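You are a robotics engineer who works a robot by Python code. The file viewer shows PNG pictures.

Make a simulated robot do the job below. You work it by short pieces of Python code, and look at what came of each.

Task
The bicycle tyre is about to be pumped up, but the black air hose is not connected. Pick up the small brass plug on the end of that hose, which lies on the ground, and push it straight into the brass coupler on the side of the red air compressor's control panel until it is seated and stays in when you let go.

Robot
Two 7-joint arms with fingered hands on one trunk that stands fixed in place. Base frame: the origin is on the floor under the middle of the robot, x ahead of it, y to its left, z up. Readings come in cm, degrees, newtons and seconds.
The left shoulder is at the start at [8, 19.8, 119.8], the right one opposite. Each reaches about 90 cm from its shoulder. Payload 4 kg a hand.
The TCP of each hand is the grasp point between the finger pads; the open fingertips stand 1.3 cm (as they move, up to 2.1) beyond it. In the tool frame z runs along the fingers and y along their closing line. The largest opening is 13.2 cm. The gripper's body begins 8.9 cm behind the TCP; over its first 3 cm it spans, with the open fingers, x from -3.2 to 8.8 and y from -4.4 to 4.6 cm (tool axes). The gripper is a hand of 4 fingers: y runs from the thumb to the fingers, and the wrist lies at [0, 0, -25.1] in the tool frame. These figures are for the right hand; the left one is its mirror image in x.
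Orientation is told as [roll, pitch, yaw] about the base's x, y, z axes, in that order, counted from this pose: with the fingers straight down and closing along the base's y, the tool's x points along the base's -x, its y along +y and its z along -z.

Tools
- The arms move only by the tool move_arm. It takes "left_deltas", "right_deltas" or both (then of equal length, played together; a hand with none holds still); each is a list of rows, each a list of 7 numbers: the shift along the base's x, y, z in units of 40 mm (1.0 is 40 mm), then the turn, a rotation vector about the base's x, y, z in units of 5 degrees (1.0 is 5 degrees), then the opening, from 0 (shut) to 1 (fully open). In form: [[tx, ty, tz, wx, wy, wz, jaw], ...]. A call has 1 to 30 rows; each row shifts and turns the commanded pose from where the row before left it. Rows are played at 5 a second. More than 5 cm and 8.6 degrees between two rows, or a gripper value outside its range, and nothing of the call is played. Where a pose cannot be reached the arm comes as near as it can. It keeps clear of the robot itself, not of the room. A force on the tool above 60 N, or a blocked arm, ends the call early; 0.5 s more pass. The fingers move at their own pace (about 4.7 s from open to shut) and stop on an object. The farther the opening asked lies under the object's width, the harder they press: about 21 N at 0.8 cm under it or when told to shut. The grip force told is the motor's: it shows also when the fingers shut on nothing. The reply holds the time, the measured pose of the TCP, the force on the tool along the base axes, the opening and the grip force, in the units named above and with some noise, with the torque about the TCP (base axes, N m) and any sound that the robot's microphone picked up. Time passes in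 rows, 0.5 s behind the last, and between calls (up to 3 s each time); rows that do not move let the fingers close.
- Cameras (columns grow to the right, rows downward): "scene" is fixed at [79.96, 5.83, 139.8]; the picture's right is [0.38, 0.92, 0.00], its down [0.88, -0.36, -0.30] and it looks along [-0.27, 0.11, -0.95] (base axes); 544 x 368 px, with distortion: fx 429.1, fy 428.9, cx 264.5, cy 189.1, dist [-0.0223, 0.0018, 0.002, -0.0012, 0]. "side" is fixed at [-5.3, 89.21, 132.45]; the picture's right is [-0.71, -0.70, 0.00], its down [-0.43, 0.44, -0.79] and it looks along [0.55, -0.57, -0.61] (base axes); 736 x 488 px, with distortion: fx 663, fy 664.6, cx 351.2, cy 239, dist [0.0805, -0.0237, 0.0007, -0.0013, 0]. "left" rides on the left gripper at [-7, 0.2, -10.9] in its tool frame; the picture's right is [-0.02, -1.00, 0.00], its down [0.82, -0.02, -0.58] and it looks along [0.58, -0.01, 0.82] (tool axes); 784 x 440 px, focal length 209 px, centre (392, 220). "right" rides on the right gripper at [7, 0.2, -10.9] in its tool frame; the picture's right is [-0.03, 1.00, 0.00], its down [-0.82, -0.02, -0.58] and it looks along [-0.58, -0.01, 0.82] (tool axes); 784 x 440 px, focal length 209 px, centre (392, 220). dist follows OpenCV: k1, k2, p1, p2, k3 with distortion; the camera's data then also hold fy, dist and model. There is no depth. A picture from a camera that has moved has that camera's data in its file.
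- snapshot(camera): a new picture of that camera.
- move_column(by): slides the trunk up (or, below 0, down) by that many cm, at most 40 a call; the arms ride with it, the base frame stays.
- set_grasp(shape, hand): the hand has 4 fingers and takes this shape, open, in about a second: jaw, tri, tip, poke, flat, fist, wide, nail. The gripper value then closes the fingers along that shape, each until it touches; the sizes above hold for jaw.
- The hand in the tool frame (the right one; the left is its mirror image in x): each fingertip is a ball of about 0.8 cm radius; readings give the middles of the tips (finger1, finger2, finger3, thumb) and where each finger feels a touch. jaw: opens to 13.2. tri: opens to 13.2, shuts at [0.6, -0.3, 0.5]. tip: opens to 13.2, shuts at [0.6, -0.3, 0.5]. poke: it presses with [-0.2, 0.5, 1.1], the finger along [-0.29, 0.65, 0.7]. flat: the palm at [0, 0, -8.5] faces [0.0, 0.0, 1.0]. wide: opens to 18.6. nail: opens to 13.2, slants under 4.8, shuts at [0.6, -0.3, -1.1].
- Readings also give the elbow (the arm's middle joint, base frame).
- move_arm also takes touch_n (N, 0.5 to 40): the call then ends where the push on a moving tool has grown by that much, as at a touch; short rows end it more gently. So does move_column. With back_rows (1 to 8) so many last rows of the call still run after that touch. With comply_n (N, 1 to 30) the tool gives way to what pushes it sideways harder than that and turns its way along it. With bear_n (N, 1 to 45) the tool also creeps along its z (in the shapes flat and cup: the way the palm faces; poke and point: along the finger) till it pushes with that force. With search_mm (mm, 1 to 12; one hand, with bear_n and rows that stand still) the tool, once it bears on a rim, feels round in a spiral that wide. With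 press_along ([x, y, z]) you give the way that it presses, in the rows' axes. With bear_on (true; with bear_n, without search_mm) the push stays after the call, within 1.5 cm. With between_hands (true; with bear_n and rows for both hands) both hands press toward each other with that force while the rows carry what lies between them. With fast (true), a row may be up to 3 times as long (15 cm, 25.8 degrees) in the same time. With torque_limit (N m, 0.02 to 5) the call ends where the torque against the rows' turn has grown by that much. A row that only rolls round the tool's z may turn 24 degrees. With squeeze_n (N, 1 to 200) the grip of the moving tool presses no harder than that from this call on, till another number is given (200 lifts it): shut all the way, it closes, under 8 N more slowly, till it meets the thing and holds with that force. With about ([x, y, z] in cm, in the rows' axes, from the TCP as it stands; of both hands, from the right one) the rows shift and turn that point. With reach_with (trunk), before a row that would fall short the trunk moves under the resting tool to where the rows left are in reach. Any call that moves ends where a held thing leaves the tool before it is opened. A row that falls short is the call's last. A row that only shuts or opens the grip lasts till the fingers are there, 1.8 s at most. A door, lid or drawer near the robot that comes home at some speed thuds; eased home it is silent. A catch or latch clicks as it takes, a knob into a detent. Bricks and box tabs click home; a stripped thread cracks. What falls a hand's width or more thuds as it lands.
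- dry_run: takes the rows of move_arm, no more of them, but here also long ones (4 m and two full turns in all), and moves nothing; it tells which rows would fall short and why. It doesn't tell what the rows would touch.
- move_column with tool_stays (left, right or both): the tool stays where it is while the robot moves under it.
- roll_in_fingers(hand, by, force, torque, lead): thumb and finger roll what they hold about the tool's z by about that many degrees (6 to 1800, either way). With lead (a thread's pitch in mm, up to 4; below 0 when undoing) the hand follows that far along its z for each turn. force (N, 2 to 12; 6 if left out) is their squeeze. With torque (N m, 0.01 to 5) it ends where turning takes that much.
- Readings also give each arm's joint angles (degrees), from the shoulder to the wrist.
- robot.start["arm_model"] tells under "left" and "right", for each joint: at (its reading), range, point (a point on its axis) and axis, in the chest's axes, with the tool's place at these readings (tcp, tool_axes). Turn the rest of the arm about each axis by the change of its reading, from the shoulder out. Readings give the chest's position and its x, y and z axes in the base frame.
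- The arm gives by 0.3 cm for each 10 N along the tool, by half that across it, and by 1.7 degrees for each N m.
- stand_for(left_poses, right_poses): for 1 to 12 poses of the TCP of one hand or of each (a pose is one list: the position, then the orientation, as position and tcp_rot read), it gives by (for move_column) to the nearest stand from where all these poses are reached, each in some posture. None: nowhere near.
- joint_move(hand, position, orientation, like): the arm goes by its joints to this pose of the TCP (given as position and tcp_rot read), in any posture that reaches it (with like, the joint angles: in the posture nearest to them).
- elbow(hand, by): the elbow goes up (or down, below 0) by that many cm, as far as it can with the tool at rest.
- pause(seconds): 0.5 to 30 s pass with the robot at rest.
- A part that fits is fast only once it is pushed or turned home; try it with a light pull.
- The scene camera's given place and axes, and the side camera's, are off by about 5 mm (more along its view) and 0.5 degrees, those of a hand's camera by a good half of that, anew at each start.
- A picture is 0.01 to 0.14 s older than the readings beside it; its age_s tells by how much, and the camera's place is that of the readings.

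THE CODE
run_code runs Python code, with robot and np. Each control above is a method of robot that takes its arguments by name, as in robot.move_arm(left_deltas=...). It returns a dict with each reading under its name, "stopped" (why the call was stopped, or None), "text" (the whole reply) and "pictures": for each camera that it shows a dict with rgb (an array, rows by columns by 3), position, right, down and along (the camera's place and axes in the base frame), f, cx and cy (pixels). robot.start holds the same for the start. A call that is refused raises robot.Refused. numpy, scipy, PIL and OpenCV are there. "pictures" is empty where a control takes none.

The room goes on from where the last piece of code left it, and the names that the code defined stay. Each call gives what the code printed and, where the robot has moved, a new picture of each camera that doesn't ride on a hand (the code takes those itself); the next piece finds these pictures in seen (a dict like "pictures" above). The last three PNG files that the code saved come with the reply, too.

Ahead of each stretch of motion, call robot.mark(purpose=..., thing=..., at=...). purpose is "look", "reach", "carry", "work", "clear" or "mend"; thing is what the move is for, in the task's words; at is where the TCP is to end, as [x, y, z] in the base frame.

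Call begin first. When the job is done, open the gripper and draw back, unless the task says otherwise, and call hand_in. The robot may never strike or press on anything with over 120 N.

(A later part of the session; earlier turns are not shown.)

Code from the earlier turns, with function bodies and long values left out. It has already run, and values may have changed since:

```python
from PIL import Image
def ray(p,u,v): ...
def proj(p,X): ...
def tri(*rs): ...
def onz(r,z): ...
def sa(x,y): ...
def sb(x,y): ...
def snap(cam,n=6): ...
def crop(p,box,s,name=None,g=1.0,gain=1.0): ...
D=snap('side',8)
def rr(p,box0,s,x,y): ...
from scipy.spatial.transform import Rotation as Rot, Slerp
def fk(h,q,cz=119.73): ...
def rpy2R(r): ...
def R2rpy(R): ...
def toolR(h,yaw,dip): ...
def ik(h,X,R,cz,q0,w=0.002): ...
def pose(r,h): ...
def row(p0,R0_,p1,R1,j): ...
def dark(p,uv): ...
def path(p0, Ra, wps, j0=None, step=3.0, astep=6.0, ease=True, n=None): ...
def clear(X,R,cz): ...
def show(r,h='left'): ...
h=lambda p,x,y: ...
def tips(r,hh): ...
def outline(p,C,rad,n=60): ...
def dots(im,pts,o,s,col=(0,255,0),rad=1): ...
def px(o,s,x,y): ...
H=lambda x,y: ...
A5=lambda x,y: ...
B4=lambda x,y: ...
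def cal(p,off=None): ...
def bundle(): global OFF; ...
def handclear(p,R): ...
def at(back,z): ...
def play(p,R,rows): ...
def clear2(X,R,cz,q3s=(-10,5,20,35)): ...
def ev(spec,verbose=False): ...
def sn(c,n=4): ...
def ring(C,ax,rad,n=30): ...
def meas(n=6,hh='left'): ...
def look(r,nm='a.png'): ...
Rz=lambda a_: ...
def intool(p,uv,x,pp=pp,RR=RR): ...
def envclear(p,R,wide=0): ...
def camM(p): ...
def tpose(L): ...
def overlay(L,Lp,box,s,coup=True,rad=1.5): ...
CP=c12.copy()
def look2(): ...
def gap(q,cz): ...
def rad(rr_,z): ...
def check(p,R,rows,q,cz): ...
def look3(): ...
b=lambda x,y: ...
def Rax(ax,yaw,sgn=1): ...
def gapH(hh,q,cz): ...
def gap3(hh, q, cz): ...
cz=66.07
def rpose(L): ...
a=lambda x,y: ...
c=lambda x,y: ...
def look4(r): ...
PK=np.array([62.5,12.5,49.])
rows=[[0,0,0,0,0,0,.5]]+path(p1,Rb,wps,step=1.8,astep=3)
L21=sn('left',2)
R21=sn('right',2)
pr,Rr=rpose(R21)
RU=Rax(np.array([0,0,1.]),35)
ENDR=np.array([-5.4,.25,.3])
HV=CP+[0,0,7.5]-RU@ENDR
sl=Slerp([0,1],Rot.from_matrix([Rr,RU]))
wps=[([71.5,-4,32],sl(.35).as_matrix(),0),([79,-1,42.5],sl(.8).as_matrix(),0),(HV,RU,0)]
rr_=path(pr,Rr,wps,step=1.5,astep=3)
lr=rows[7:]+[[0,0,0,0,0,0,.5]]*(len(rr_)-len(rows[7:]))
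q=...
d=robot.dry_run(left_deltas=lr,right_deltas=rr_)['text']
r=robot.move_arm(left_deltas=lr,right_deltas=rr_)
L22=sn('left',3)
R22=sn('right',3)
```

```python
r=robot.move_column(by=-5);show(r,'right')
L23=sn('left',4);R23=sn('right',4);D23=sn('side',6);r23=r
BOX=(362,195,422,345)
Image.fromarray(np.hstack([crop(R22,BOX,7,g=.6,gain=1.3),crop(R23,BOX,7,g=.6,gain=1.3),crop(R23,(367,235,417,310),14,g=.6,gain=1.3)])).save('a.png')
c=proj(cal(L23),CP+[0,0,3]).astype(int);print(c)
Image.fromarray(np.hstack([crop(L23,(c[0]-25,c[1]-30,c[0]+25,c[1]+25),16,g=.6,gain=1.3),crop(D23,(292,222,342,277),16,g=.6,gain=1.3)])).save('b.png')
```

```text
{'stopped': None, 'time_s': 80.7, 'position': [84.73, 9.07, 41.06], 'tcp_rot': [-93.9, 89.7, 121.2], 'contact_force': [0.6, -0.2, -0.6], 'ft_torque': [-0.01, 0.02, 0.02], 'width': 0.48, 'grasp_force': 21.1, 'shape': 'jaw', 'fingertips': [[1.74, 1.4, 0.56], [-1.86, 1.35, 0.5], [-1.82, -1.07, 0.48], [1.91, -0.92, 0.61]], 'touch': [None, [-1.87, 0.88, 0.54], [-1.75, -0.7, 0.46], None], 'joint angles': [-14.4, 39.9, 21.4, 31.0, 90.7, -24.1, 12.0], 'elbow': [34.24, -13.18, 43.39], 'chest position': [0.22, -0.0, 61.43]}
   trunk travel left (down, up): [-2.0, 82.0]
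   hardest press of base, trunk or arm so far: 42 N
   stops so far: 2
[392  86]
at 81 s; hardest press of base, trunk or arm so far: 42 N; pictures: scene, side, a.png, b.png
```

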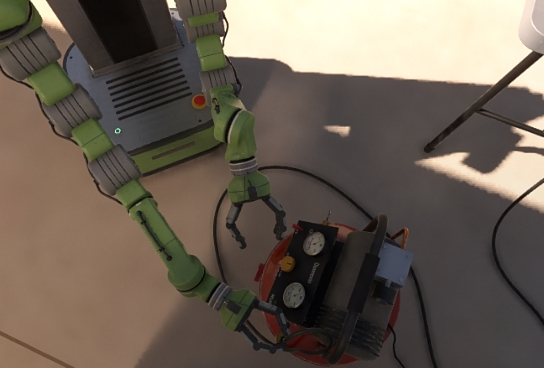

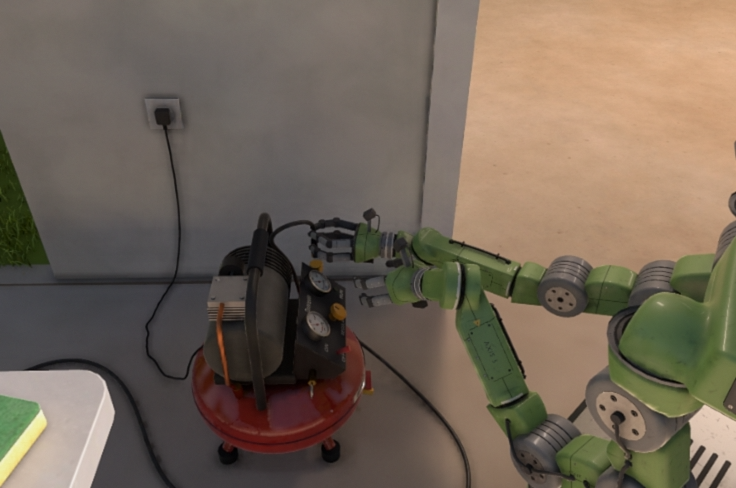

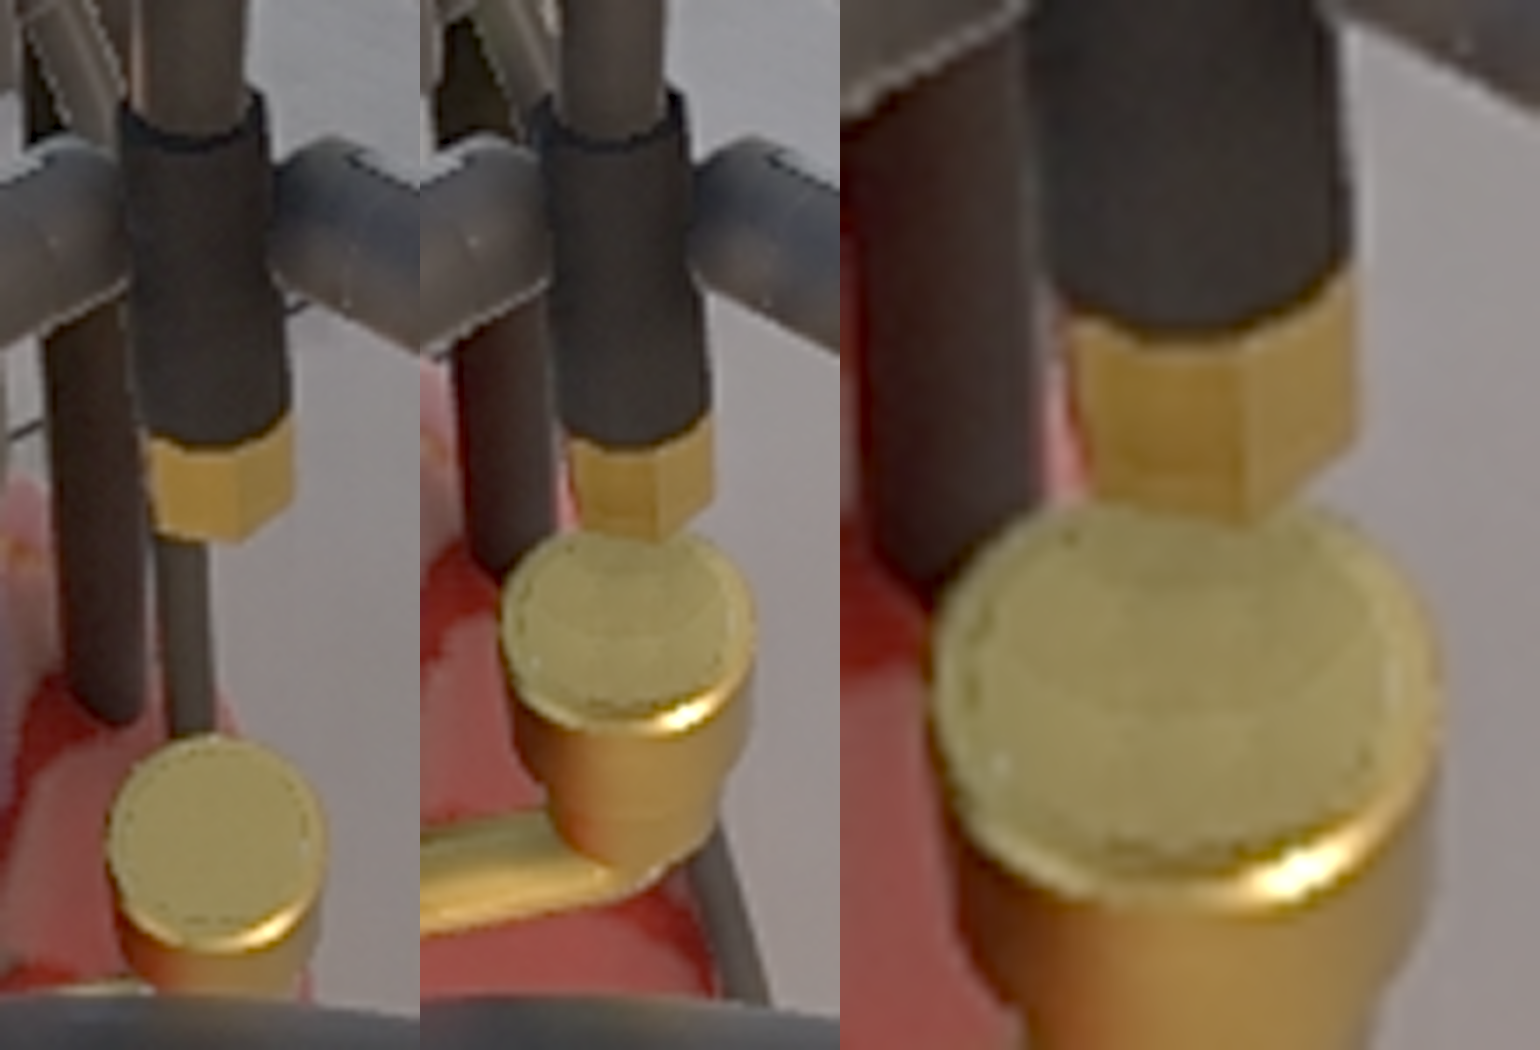

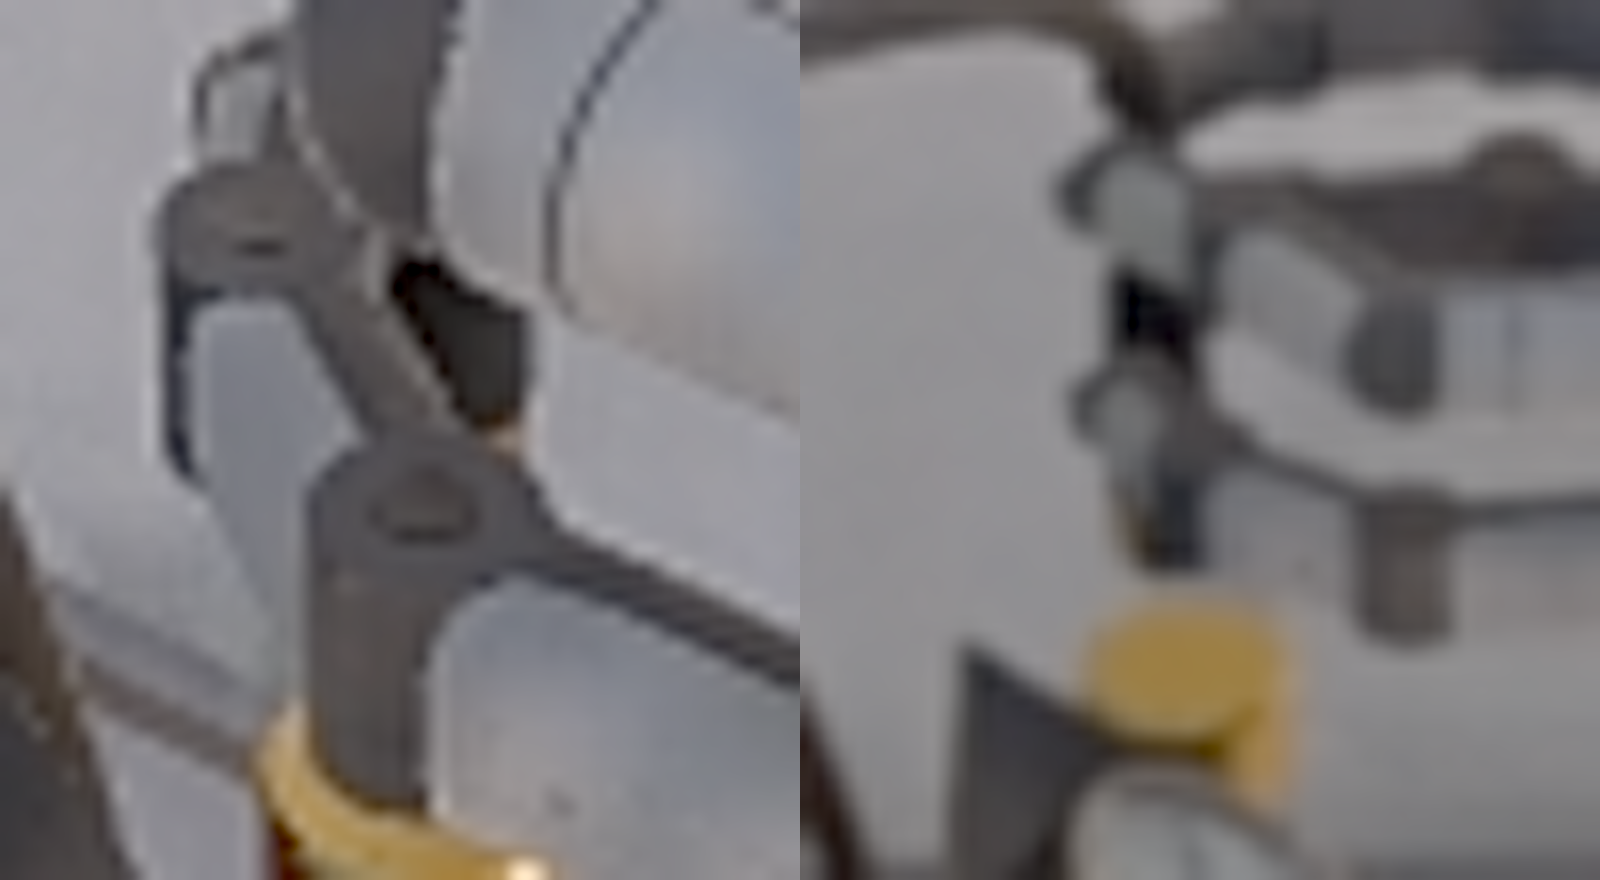

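```python
pr,Rr=rpose(R23);Rc=cal(R23)
ra=ray(cal(R22),*px(BOX,7,217,843));rb=ray(Rc,*px((367,235),14,347,700))
print('coupler',tri(ra,rb),onz(ra,CP[2]),onz(rb,CP[2]),CP)
def toolray(P_,uv):
    p,R_=rpose(P_);o,d=ray(cal(P_),*uv);return (o-p)@R_,d@R_
def atz(rt,z): o,d=rt;return o+d*(z-o[2])/d[2]
tp=atz(toolray(R23,px(BOX,7,193,105)),.53);print('top',tp)
for z in (.5,.4,.3,.2):
    en=atz(toolray(R23,px(BOX,7,218,475)),z);print(z,en.round(2),np.linalg.norm(en-tp).round(2),(pr+Rr@en).round(2))
```

```text
coupler (array([84.83,  9.36, 32.87]), [0.01, 0.01]) [84.83  9.37 32.85] [84.84  9.36 32.85] [85.    9.17 32.85]
top [-0.44096809  0.12717985  0.53      ]
0.5 [-5.4   0.25  0.5 ] 4.96 [85.1   9.32 35.37]
0.4 [-5.29  0.25  0.4 ] 4.86 [85.02  9.26 35.47]
0.3 [-5.19  0.26  0.3 ] 4.75 [84.93  9.2  35.58]
0.2 [-5.08  0.26  0.2 ] 4.65 [84.85  9.14 35.69]
at 81 s; hardest press of base, trunk or arm so far: 42 N; pictures: none, as the robot has not moved
```

```python
CPR=np.array([84.84,9.36,32.86])
ENDR=atz(toolray(R23,px(BOX,7,218,475)),.4);TOPR=tp
a_=Rr@(TOPR-ENDR);a_/=np.linalg.norm(a_);Rn=Rot.from_rotvec(np.cross(a_,[0,0,1])).as_matrix()@Rr
T=CPR+[0,0,.5]-Rn@ENDR
rows=path(pr,Rr,[(T,Rn,0)],step=.45,astep=1)+[[0,0,0,0,0,0,0]]*2
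robot.mark(purpose='work',thing='brass plug into the coupler',at=list(T-[0,0,2]))
r=robot.move_arm(right_deltas=rows);show(r,'right')
def look5():
    R=sn('right',3);D_=sn('side',4);p,R_=rpose(R);e=p+R_@ENDR;print('tcp',p.round(2),'end',e.round(2),'rel',((e-CPR)@RU).round(2))
    bx=(362,200,422,300);im=crop(R,bx,10,g=.6,gain=1.3);im0=im.copy()
    dots(im,[proj(cal(R),X) for X in ring(e,[0,0,1],.93)]+[proj(cal(R),X) for X in ring(p+R_@TOPR,[0,0,1],.7)],bx[:2],10)
    dots(im,[proj(cal(R),X) for X in ring(CPR,[0,0,1],1.57,50)+ring(CPR,[0,0,1],.93)],bx[:2],10,(255,0,0))
    Image.fromarray(np.hstack([im0,im,crop(D_,(300,230,335,280),20,g=.6,gain=1.3)])).save('a.png');return R
R24=look5()
```

```text
{'stopped': None, 'time_s': 82.4, 'position': [84.52, 8.95, 38.93], 'tcp_rot': [-139.4, 88.0, 75.6], 'contact_force': [1.5, -0.2, 3.0], 'mean force': [0.03, -0.58, 2.81], 'ft_torque': [0.04, -0.03, -0.01], 'width': 0.48, 'grasp_force': 20.9, 'shape': 'jaw', 'fingertips': [[1.74, 1.4, 0.56], [-1.86, 1.35, 0.5], [-1.82, -1.07, 0.48], [1.91, -0.92, 0.61]], 'touch': [None, [-1.89, 1.0, 0.45], [-1.81, -0.64, 0.48], None], 'joint angles': [-14.5, 42.6, 11.2, 36.1, 101.0, -23.7, 2.5], 'elbow': [34.25, -12.98, 41.84], "right joints allow a turn about the tool's z of": [190.0, -180.0], 'chest position': [0.2, -0.0, 61.45]}
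   right joints allow a turn about the tool's z of: [190.0, -180.0]
   trunk travel left (down, up): [-2.0, 82.0]
   hardest press of base, trunk or arm so far: 42 N
   stops so far: 2
tcp [84.42  9.03 38.94] end [84.95  9.22 33.66] rel [0.8  0.18 0.01]
at 82 s; hardest press of base, trunk or arm so far: 42 N; pictures: scene, side, a.png
```

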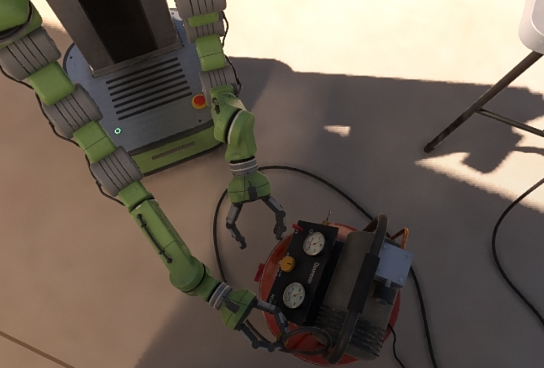

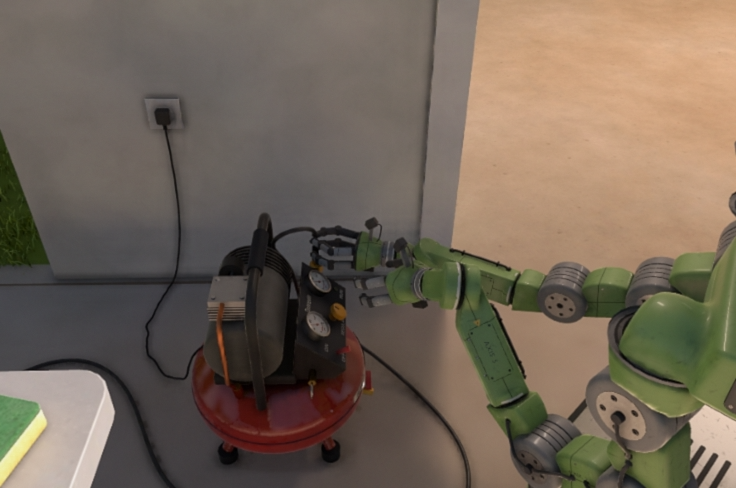

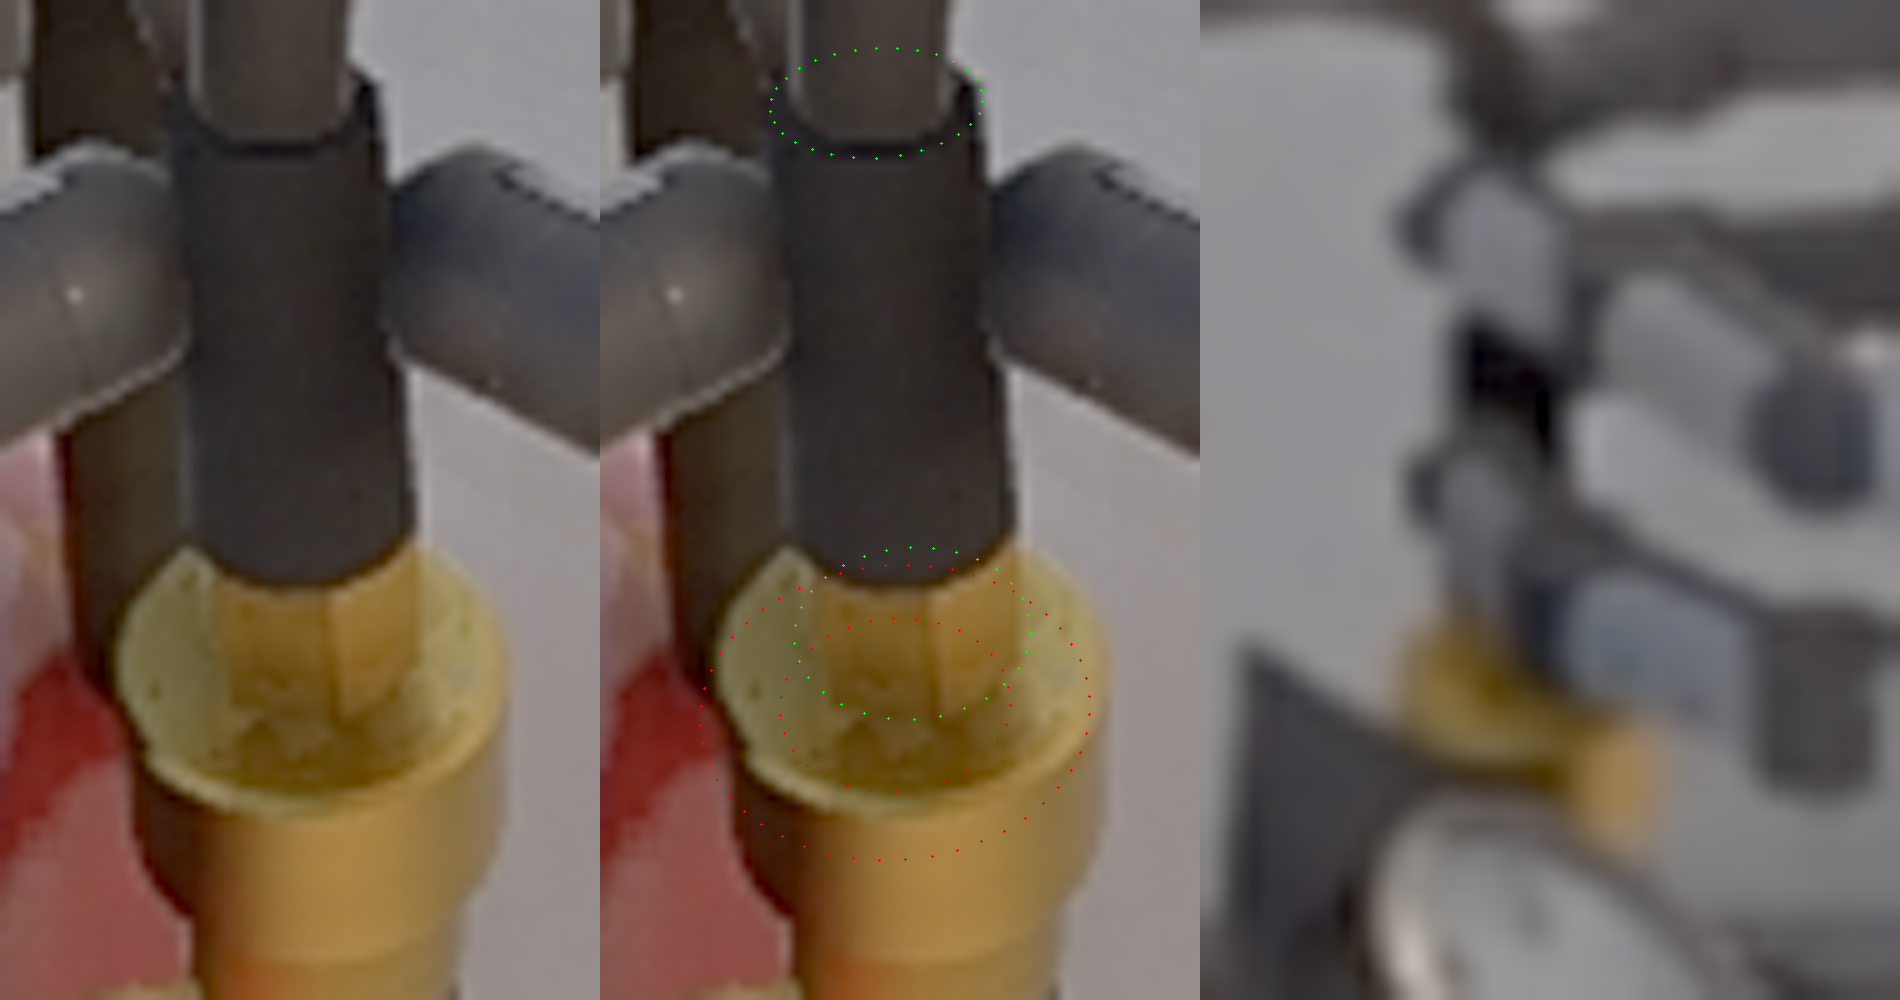

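```python
rs=[robot.pause(seconds=.5) for i in range(2)]
for x in rs: print(x['right_position'],x['right_mean force'],x['right_ft_torque'],x.get('right_touch'))
r=rs[-1]
R25=sn('right',8);D25=sn('side',10);S25=sn('scene',8);L25=sn('left',6)
crop(R25,(367,240,417,295),20,'a.png',g=.7,gain=1.4)
Image.fromarray(np.hstack([crop(D25,(302,240,332,280),22,g=.7,gain=1.5),crop(S25,(266,320,302,360),22,g=.6,gain=1.6)])).save('b.png')
crop(L25,(365,65,425,125),16,'c.png',g=.6,gain=1.3)
```

```text
[84.52, 8.95, 38.93] [0.33, -0.08, 2.45] [0.04, -0.04, 0.02] [None, [-1.9, 0.91, 0.48], [-1.75, -0.73, 0.49], None]
[84.52, 8.95, 38.93] [0.0, 0.1, 2.64] [0.0, 0.01, -0.01] [None, [-1.83, 0.92, 0.54], [-1.73, -0.73, 0.51], None]
at 83 s; hardest press of base, trunk or arm so far: 42 N; pictures: scene, side, a.png, b.png, c.png
```

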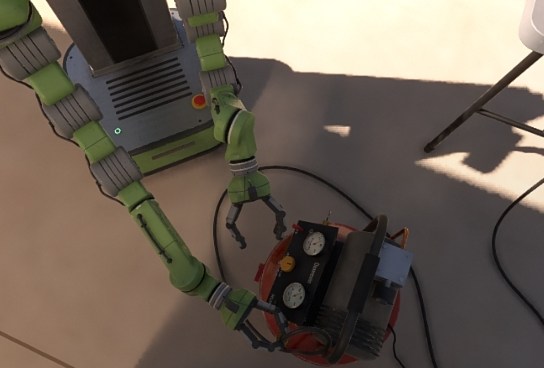

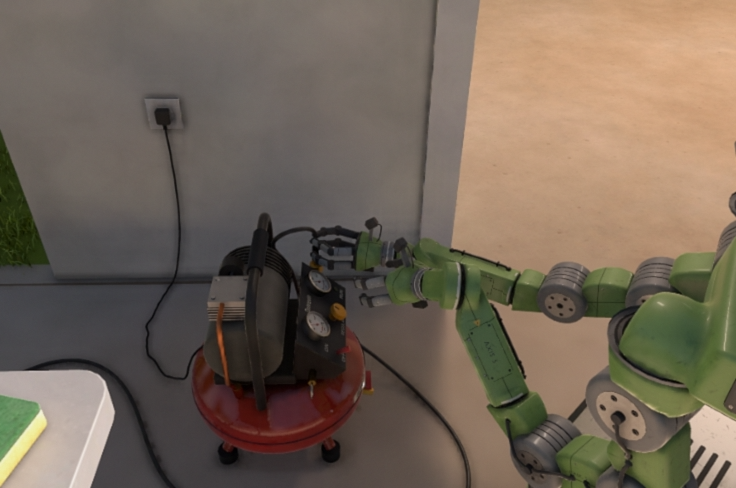

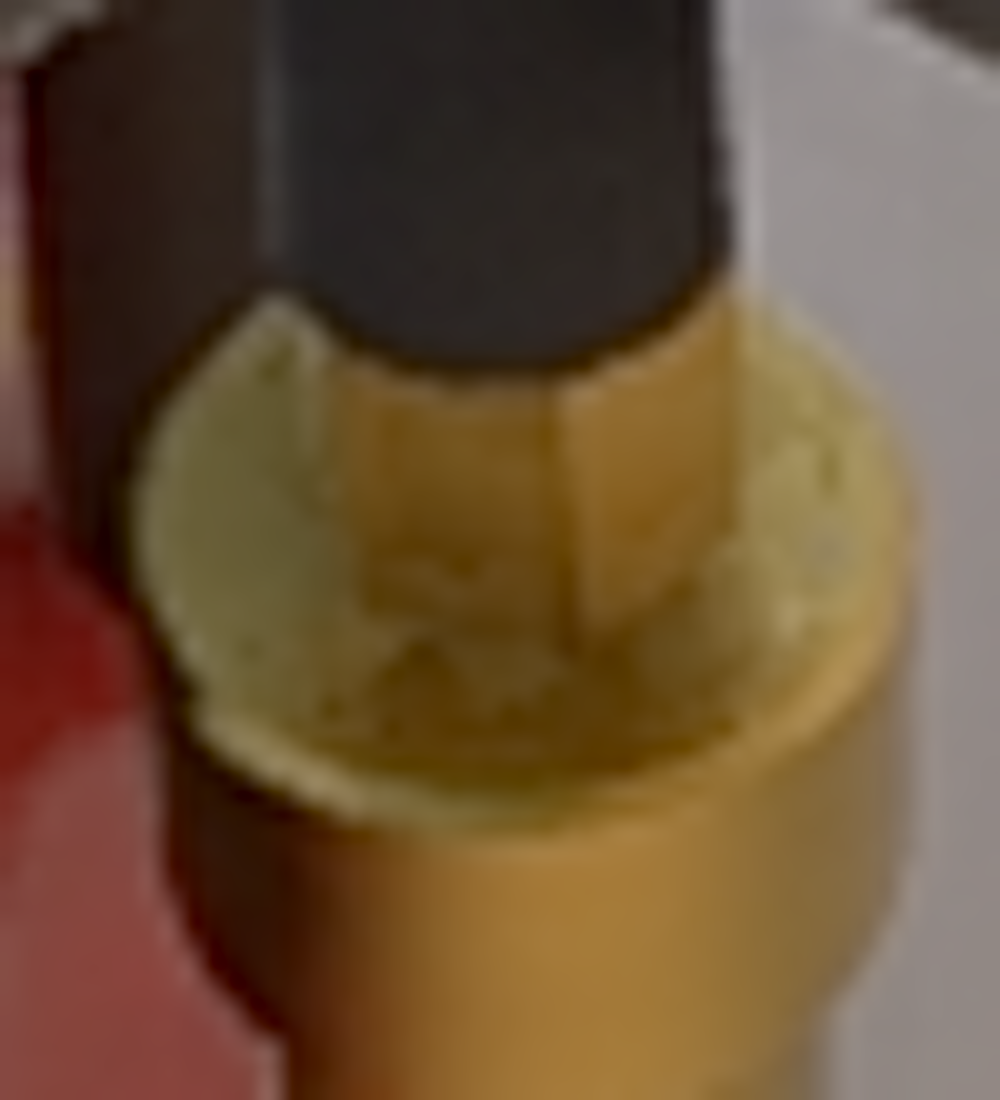

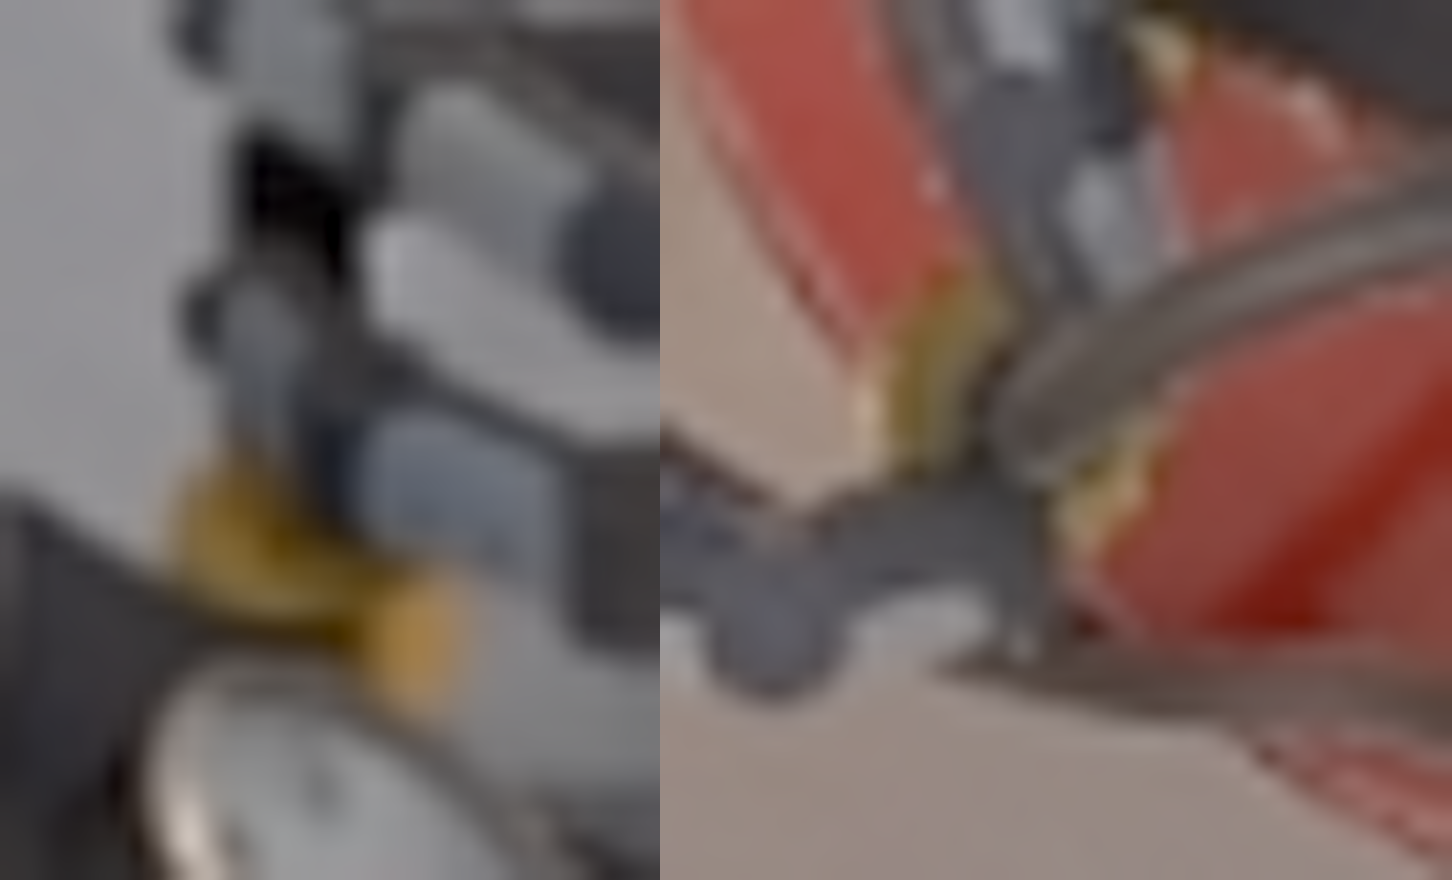

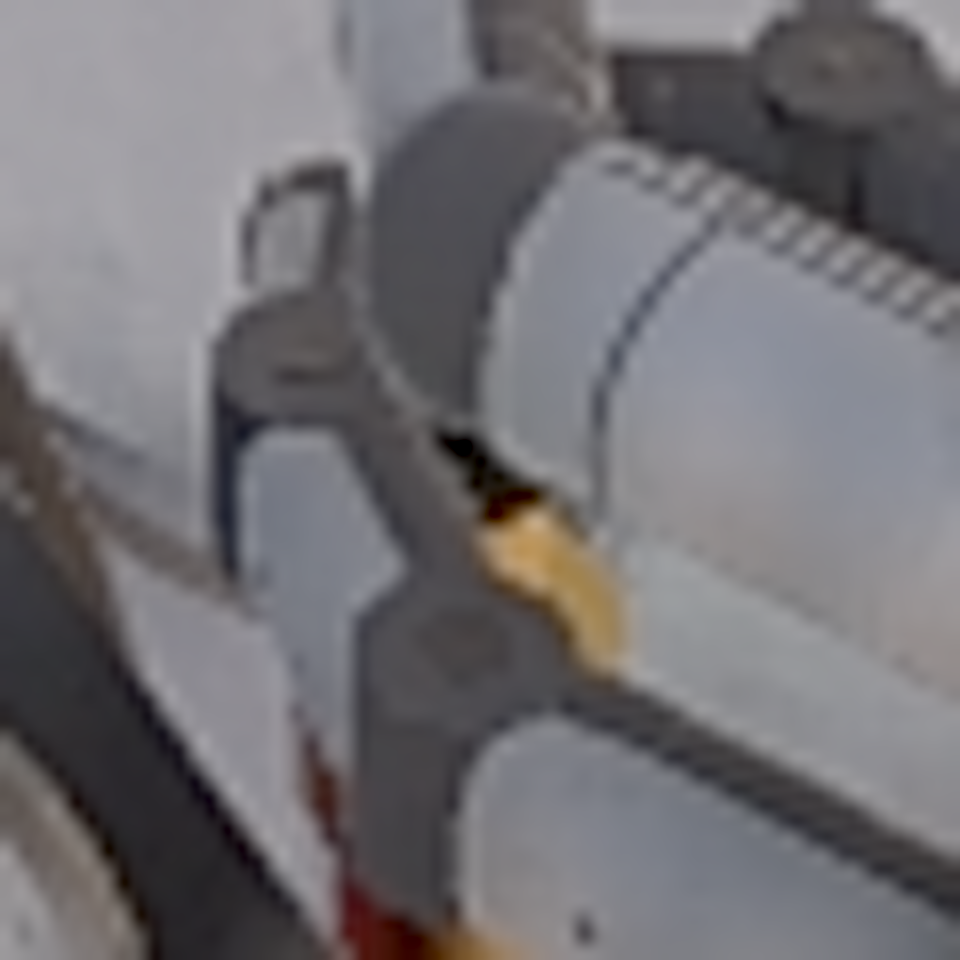

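```python
fw=RU[:,2];lt=RU[:,1]
def nudge(f=0,l=0,z=0,n=3,hold=3,**kw):
    d=(f*fw+l*lt+np.array([0,0,z]))/4/n
    x=robot.move_arm(right_deltas=[[*map(float,d),0,0,0,0]]*n+[[0,0,0,0,0,0,0]]*hold,**kw);show(x,'right');return x
r=nudge(f=-.27)
R26=look5()
```

```text
{'stopped': None, 'time_s': 84.7, 'position': [84.22, 8.82, 38.9], 'tcp_rot': [-137.3, 87.9, 77.6], 'contact_force': [1.7, 0.3, 2.3], 'mean force': [0.63, 0.21, 1.43], 'ft_torque': [0.01, -0.02, 0.01], 'width': 0.48, 'grasp_force': 20.8, 'shape': 'jaw', 'fingertips': [[1.74, 1.4, 0.56], [-1.86, 1.35, 0.5], [-1.76, -1.23, 0.47], [1.91, -0.92, 0.61]], 'touch': [None, [-1.88, 0.93, 0.45], [-1.8, -0.65, 0.56], None], 'joint angles': [-14.4, 41.6, 12.4, 36.3, 100.0, -23.7, 3.7], 'elbow': [34.11, -13.13, 41.89], "right joints allow a turn about the tool's z of": [190.0, -180.0], 'chest position': [0.2, -0.0, 61.45]}
   right joints allow a turn about the tool's z of: [190.0, -180.0]
   trunk travel left (down, up): [-2.0, 82.0]
   hardest press of base, trunk or arm so far: 42 N
   stops so far: 2
tcp [84.41  9.02 38.95] end [84.93  9.2  33.66] rel [ 0.8   0.18 -0.01]
at 85 s; hardest press of base, trunk or arm so far: 42 N; pictures: scene, side, a.png
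```

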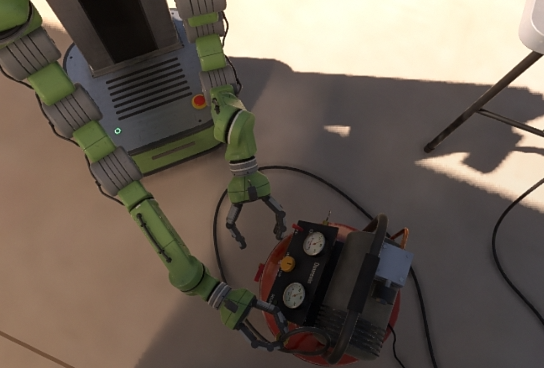

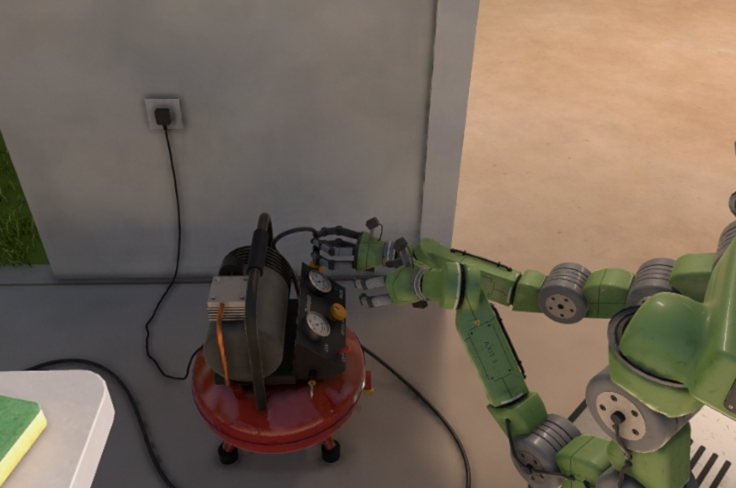

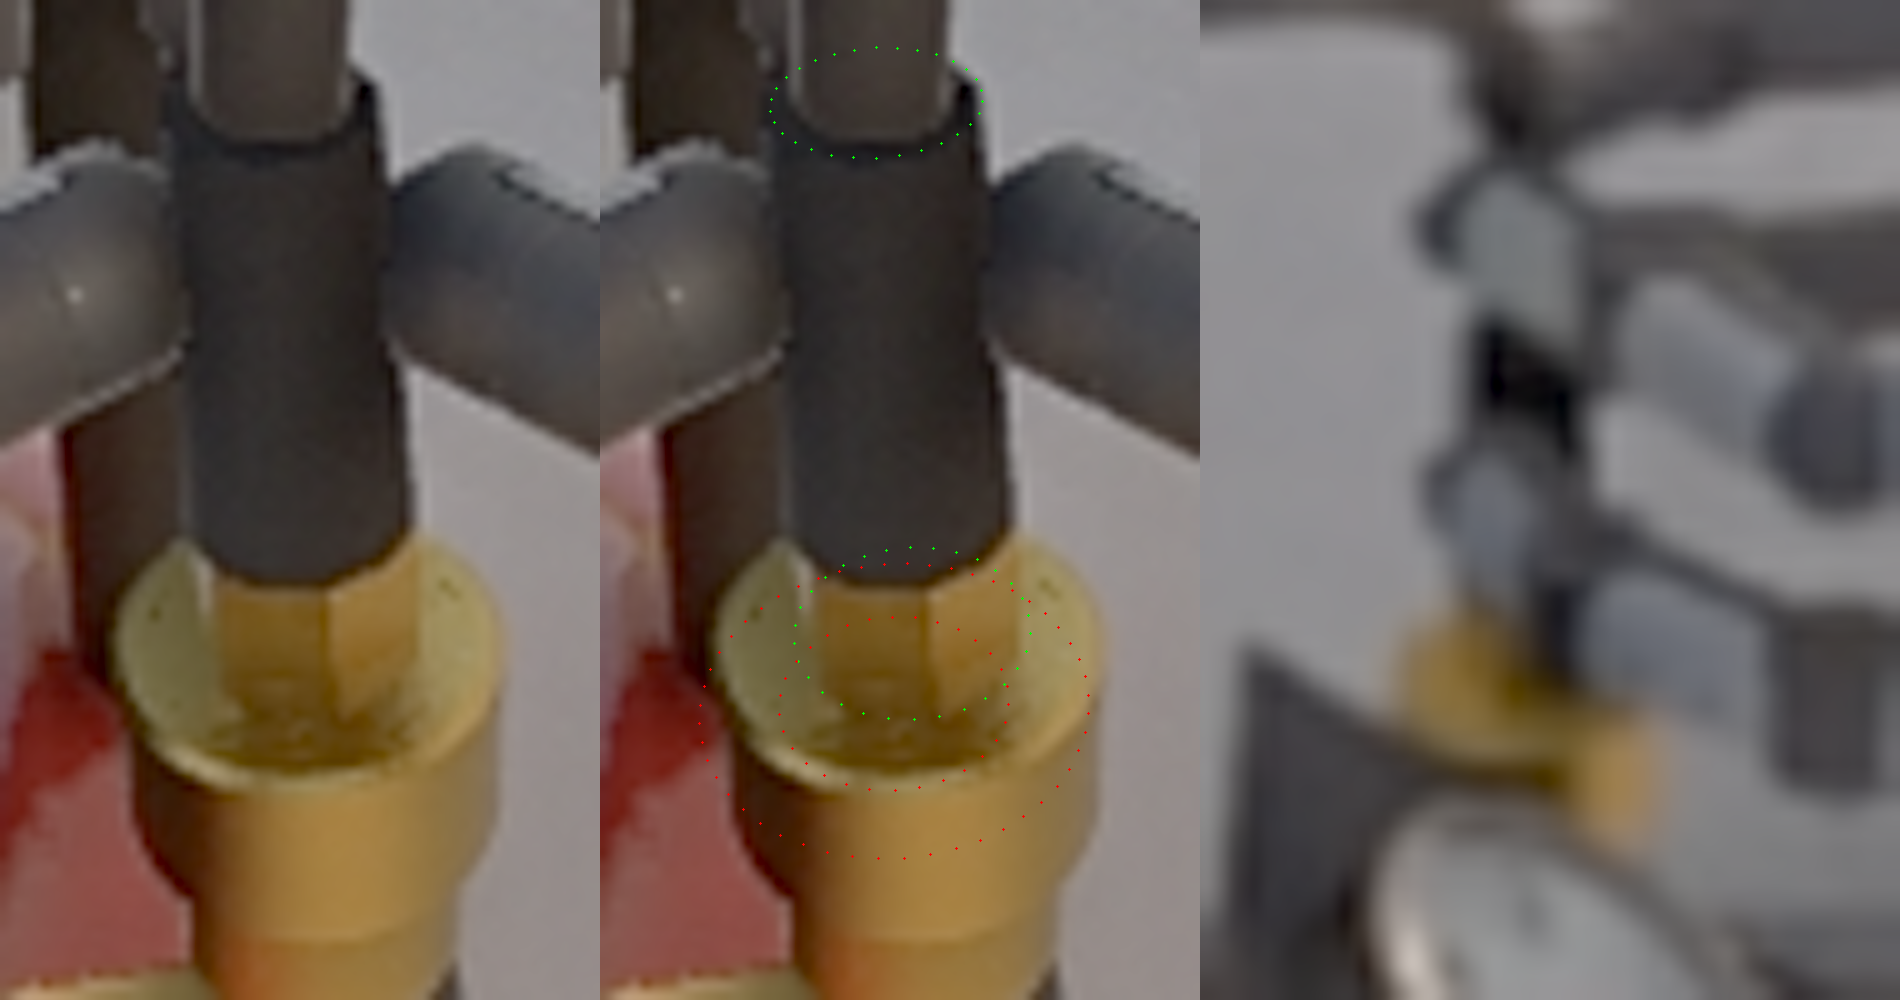

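```python
r=robot.move_arm(right_deltas=[[0,0,0,0,0,0,0]]*5,bear_n=14,search_mm=4,press_along=[0,0,-1]);show(r,'right')
R27=look5()
```

```text
{'stopped': None, 'time_s': 101.5, 'position': [83.87, 9.11, 38.91], 'tcp_rot': [-136.1, 88.1, 78.7], 'contact_force': [-0.1, -0.9, 1.8], 'mean force': [-0.24, -0.33, 3.38], 'ft_torque': [-0.04, 0.01, 0.0], 'width': 0.47, 'grasp_force': 21.0, 'shape': 'jaw', 'fingertips': [[1.74, 1.4, 0.56], [-1.86, 1.35, 0.5], [-1.87, -1.09, 0.55], [1.91, -0.92, 0.61]], 'touch': [None, [-1.92, 0.91, 0.49], [-1.8, -0.64, 0.45], None], 'joint angles': [-14.7, 39.7, 13.9, 37.8, 96.7, -23.3, 6.9], 'elbow': [33.52, -13.15, 41.61], "right joints allow a turn about the tool's z of": [190.0, -190.0], 'chest position': [0.21, -0.0, 61.44]}
   right joints allow a turn about the tool's z of: [190.0, -190.0]
   the right tool went since the first touch: [-0.45, 0.19, 0.02]
   trunk travel left (down, up): [-2.0, 82.0]
   hardest press of base, trunk or arm so far: 42 N
   stops so far: 2
tcp [83.75  9.16 38.91] end [84.27  9.35 33.62] rel [ 0.76 -0.32 -0.47]
at 102 s; hardest press of base, trunk or arm so far: 42 N; pictures: scene, side, a.png
```

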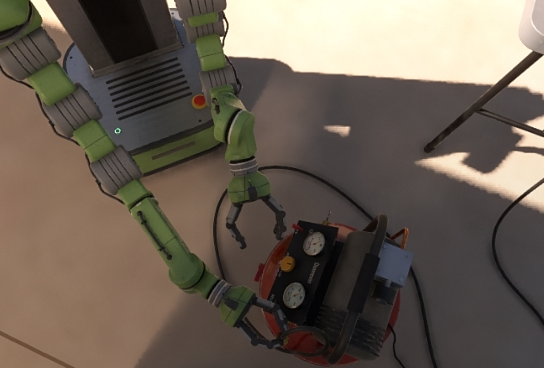

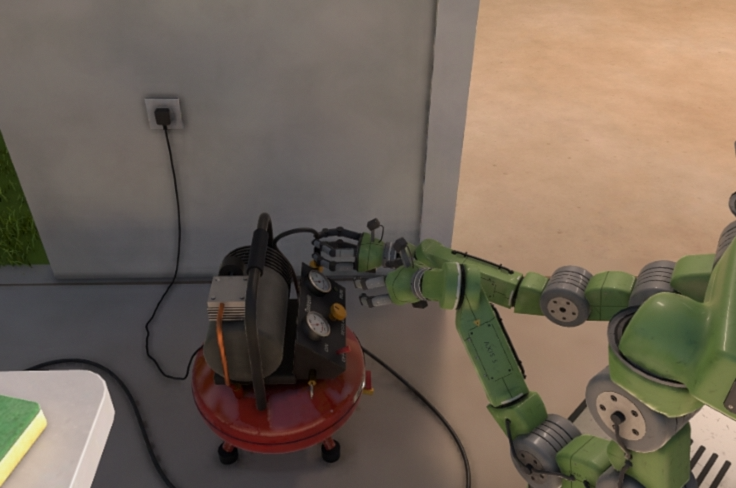

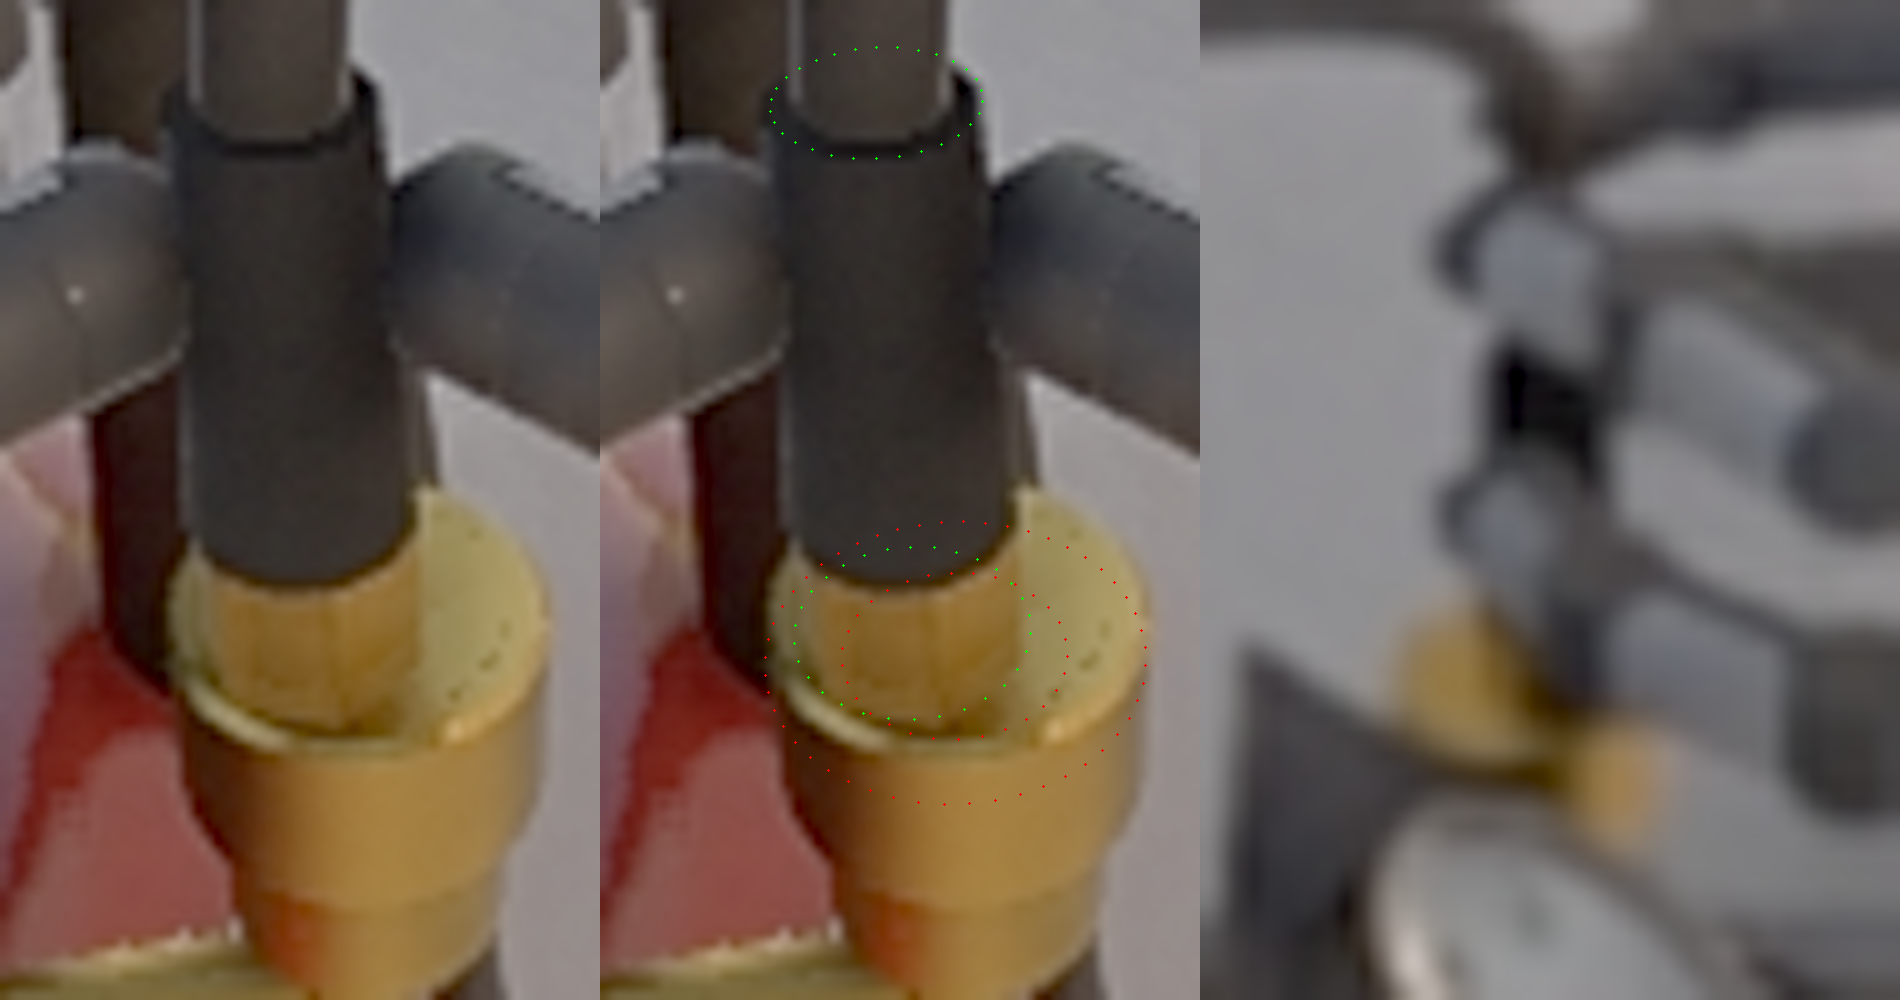

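```python
D27=sn('side',12);R27=sn('right',8)
def edge(P_,row_,c0,c1,ch=None):
    g=P_['rgb'][row_,c0:c1].astype(float);g=g.mean(1) if ch is None else g[:,ch]
    return g.round(0)
for nm,P_ in (('D23',D23),('D25',D25),('D27',D27)):
    print(nm)
    for row_ in ([240,241,242,252,253,254,255] if nm=='D23' else [246,247,248,249,250,251])+[263,264,265]: print(row_,edge(P_,row_,307,326,2).astype(int))
print('D');[print(k,edge(D,k,307,326,2).astype(int)) for k in (262,263,264,265)]
for z in (32.7,35.9,37.4,39.5): print(z,proj(cal(D),[*CP[:2],z]).round(2),proj(cal(D),np.r_[CP[:2],z]+fw).round(2),proj(cal(D),np.r_[CP[:2],z]+lt).round(2))
```

```text
D23
240 [81 81 80 65 24  3  4  7 16 18 20 39 55 58 61 62 63 66 68]
241 [80 81 80 65 26  3  4  4  6 12 18 37 55 56 60 62 62 64 66]
242 [80 81 80 66 25  2  4  2  3 10 28 51 64 60 60 62 62 63 61]
252 [80 80 80 72 43 31 31 18 14 17 30 47 53 54 52 47 41 34 31]
253 [80 80 79 74 47 27 26 16 12 18 38 53 56 56 56 57 56 54 46]
254 [79 79 78 73 49 27 16 12 13 18 38 54 57 59 59 60 60 59 54]
255 [79 78 78 73 52 29 12 11 13 18 36 53 56 61 62 62 61 60 54]
263 [77 72 57 39 29 24 22 22 21 22 22 22 22 24 32 49 63 70 74]
264 [63 67 53 37 28 24 22 22 22 22 22 22 22 23 34 51 64 69 73]
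265 [34 46 42 31 30 27 25 24 23 24 23 24 22 24 34 49 61 69 72]
D25
246 [80 80 80 81 72 40 14 14 27 37 36 22 22 46 55 57 61 63 62]
247 [80 80 80 80 68 34  6  3  6 14 20 17 21 45 52 53 56 59 62]
248 [80 80 79 80 68 33  5  3  2  3  8 13 20 41 49 51 54 56 59]
249 [80 80 79 79 68 33  5  2  1  1  2 14 35 50 54 53 54 55 56]
250 [79 79 80 79 68 35 11  7  4  2  2 33 72 79 72 63 56 54 56]
251 [79 79 80 78 64 36 20 17 14  6  4 42 87 84 79 74 66 57 56]
263 [77 74 58 32 20 11  8  6  5  6 10 28 44 44 45 51 52 54 55]
264 [64 70 53 29 20 16 10  2  2  4  5 14 32 39 43 48 49 46 52]
265 [36 47 43 27 22 19 14  7  6  7  7  9 15 23 34 43 45 44 49]
D27
246 [79 80 80 79 80 81 79 59 39 43 50 50 39 19 20 41 58 63 64]
247 [79 79 79 79 79 80 74 40 15 21 34 42 36 19 22 42 55 60 64]
248 [80 80 79 79 80 80 64 26  2  5 11 19 20 16 24 43 51 55 60]
249 [80 80 79 79 80 79 61 23  2  3  3  4 10 14 25 41 47 52 57]
250 [79 79 79 78 79 79 60 22  3  3  3  4  6 16 29 43 46 51 54]
251 [79 79 79 79 79 78 60 23  4  5  4  3  6 27 50 57 56 53 53]
263 [76 72 56 37 26 23 20  9  9  5  8 11 14 29 45 48 50 52 53]
264 [63 68 52 34 25 22 20 10  7  0  2  7 11 24 39 42 45 49 50]
265 [36 47 42 29 26 24 23 18 10  0  0  1  7 17 29 35 42 46 48]
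D
262 [76 73 63 46 36 30 26 25 25 25 26 26 28 31 40 55 67 74 76]
263 [76 71 57 42 31 26 24 24 24 24 24 25 25 28 35 52 65 73 76]
264 [64 68 53 38 31 26 24 24 24 24 24 25 25 27 37 54 66 73 76]
265 [42 52 43 32 31 29 27 25 25 25 26 26 25 28 38 51 64 73 76]
32.7 [315.64 264.1 ] [311.46 263.64] [316.52 261.42]
35.9 [315.21 253.41] [310.98 252.96] [316.11 250.76]
37.4 [315.   248.31] [310.75 247.86] [315.91 245.67]
39.5 [314.71 241.07] [310.42 240.62] [315.62 238.44]
at 102 s; hardest press of base, trunk or arm so far: 42 N; pictures: none, as the robot has not moved
```

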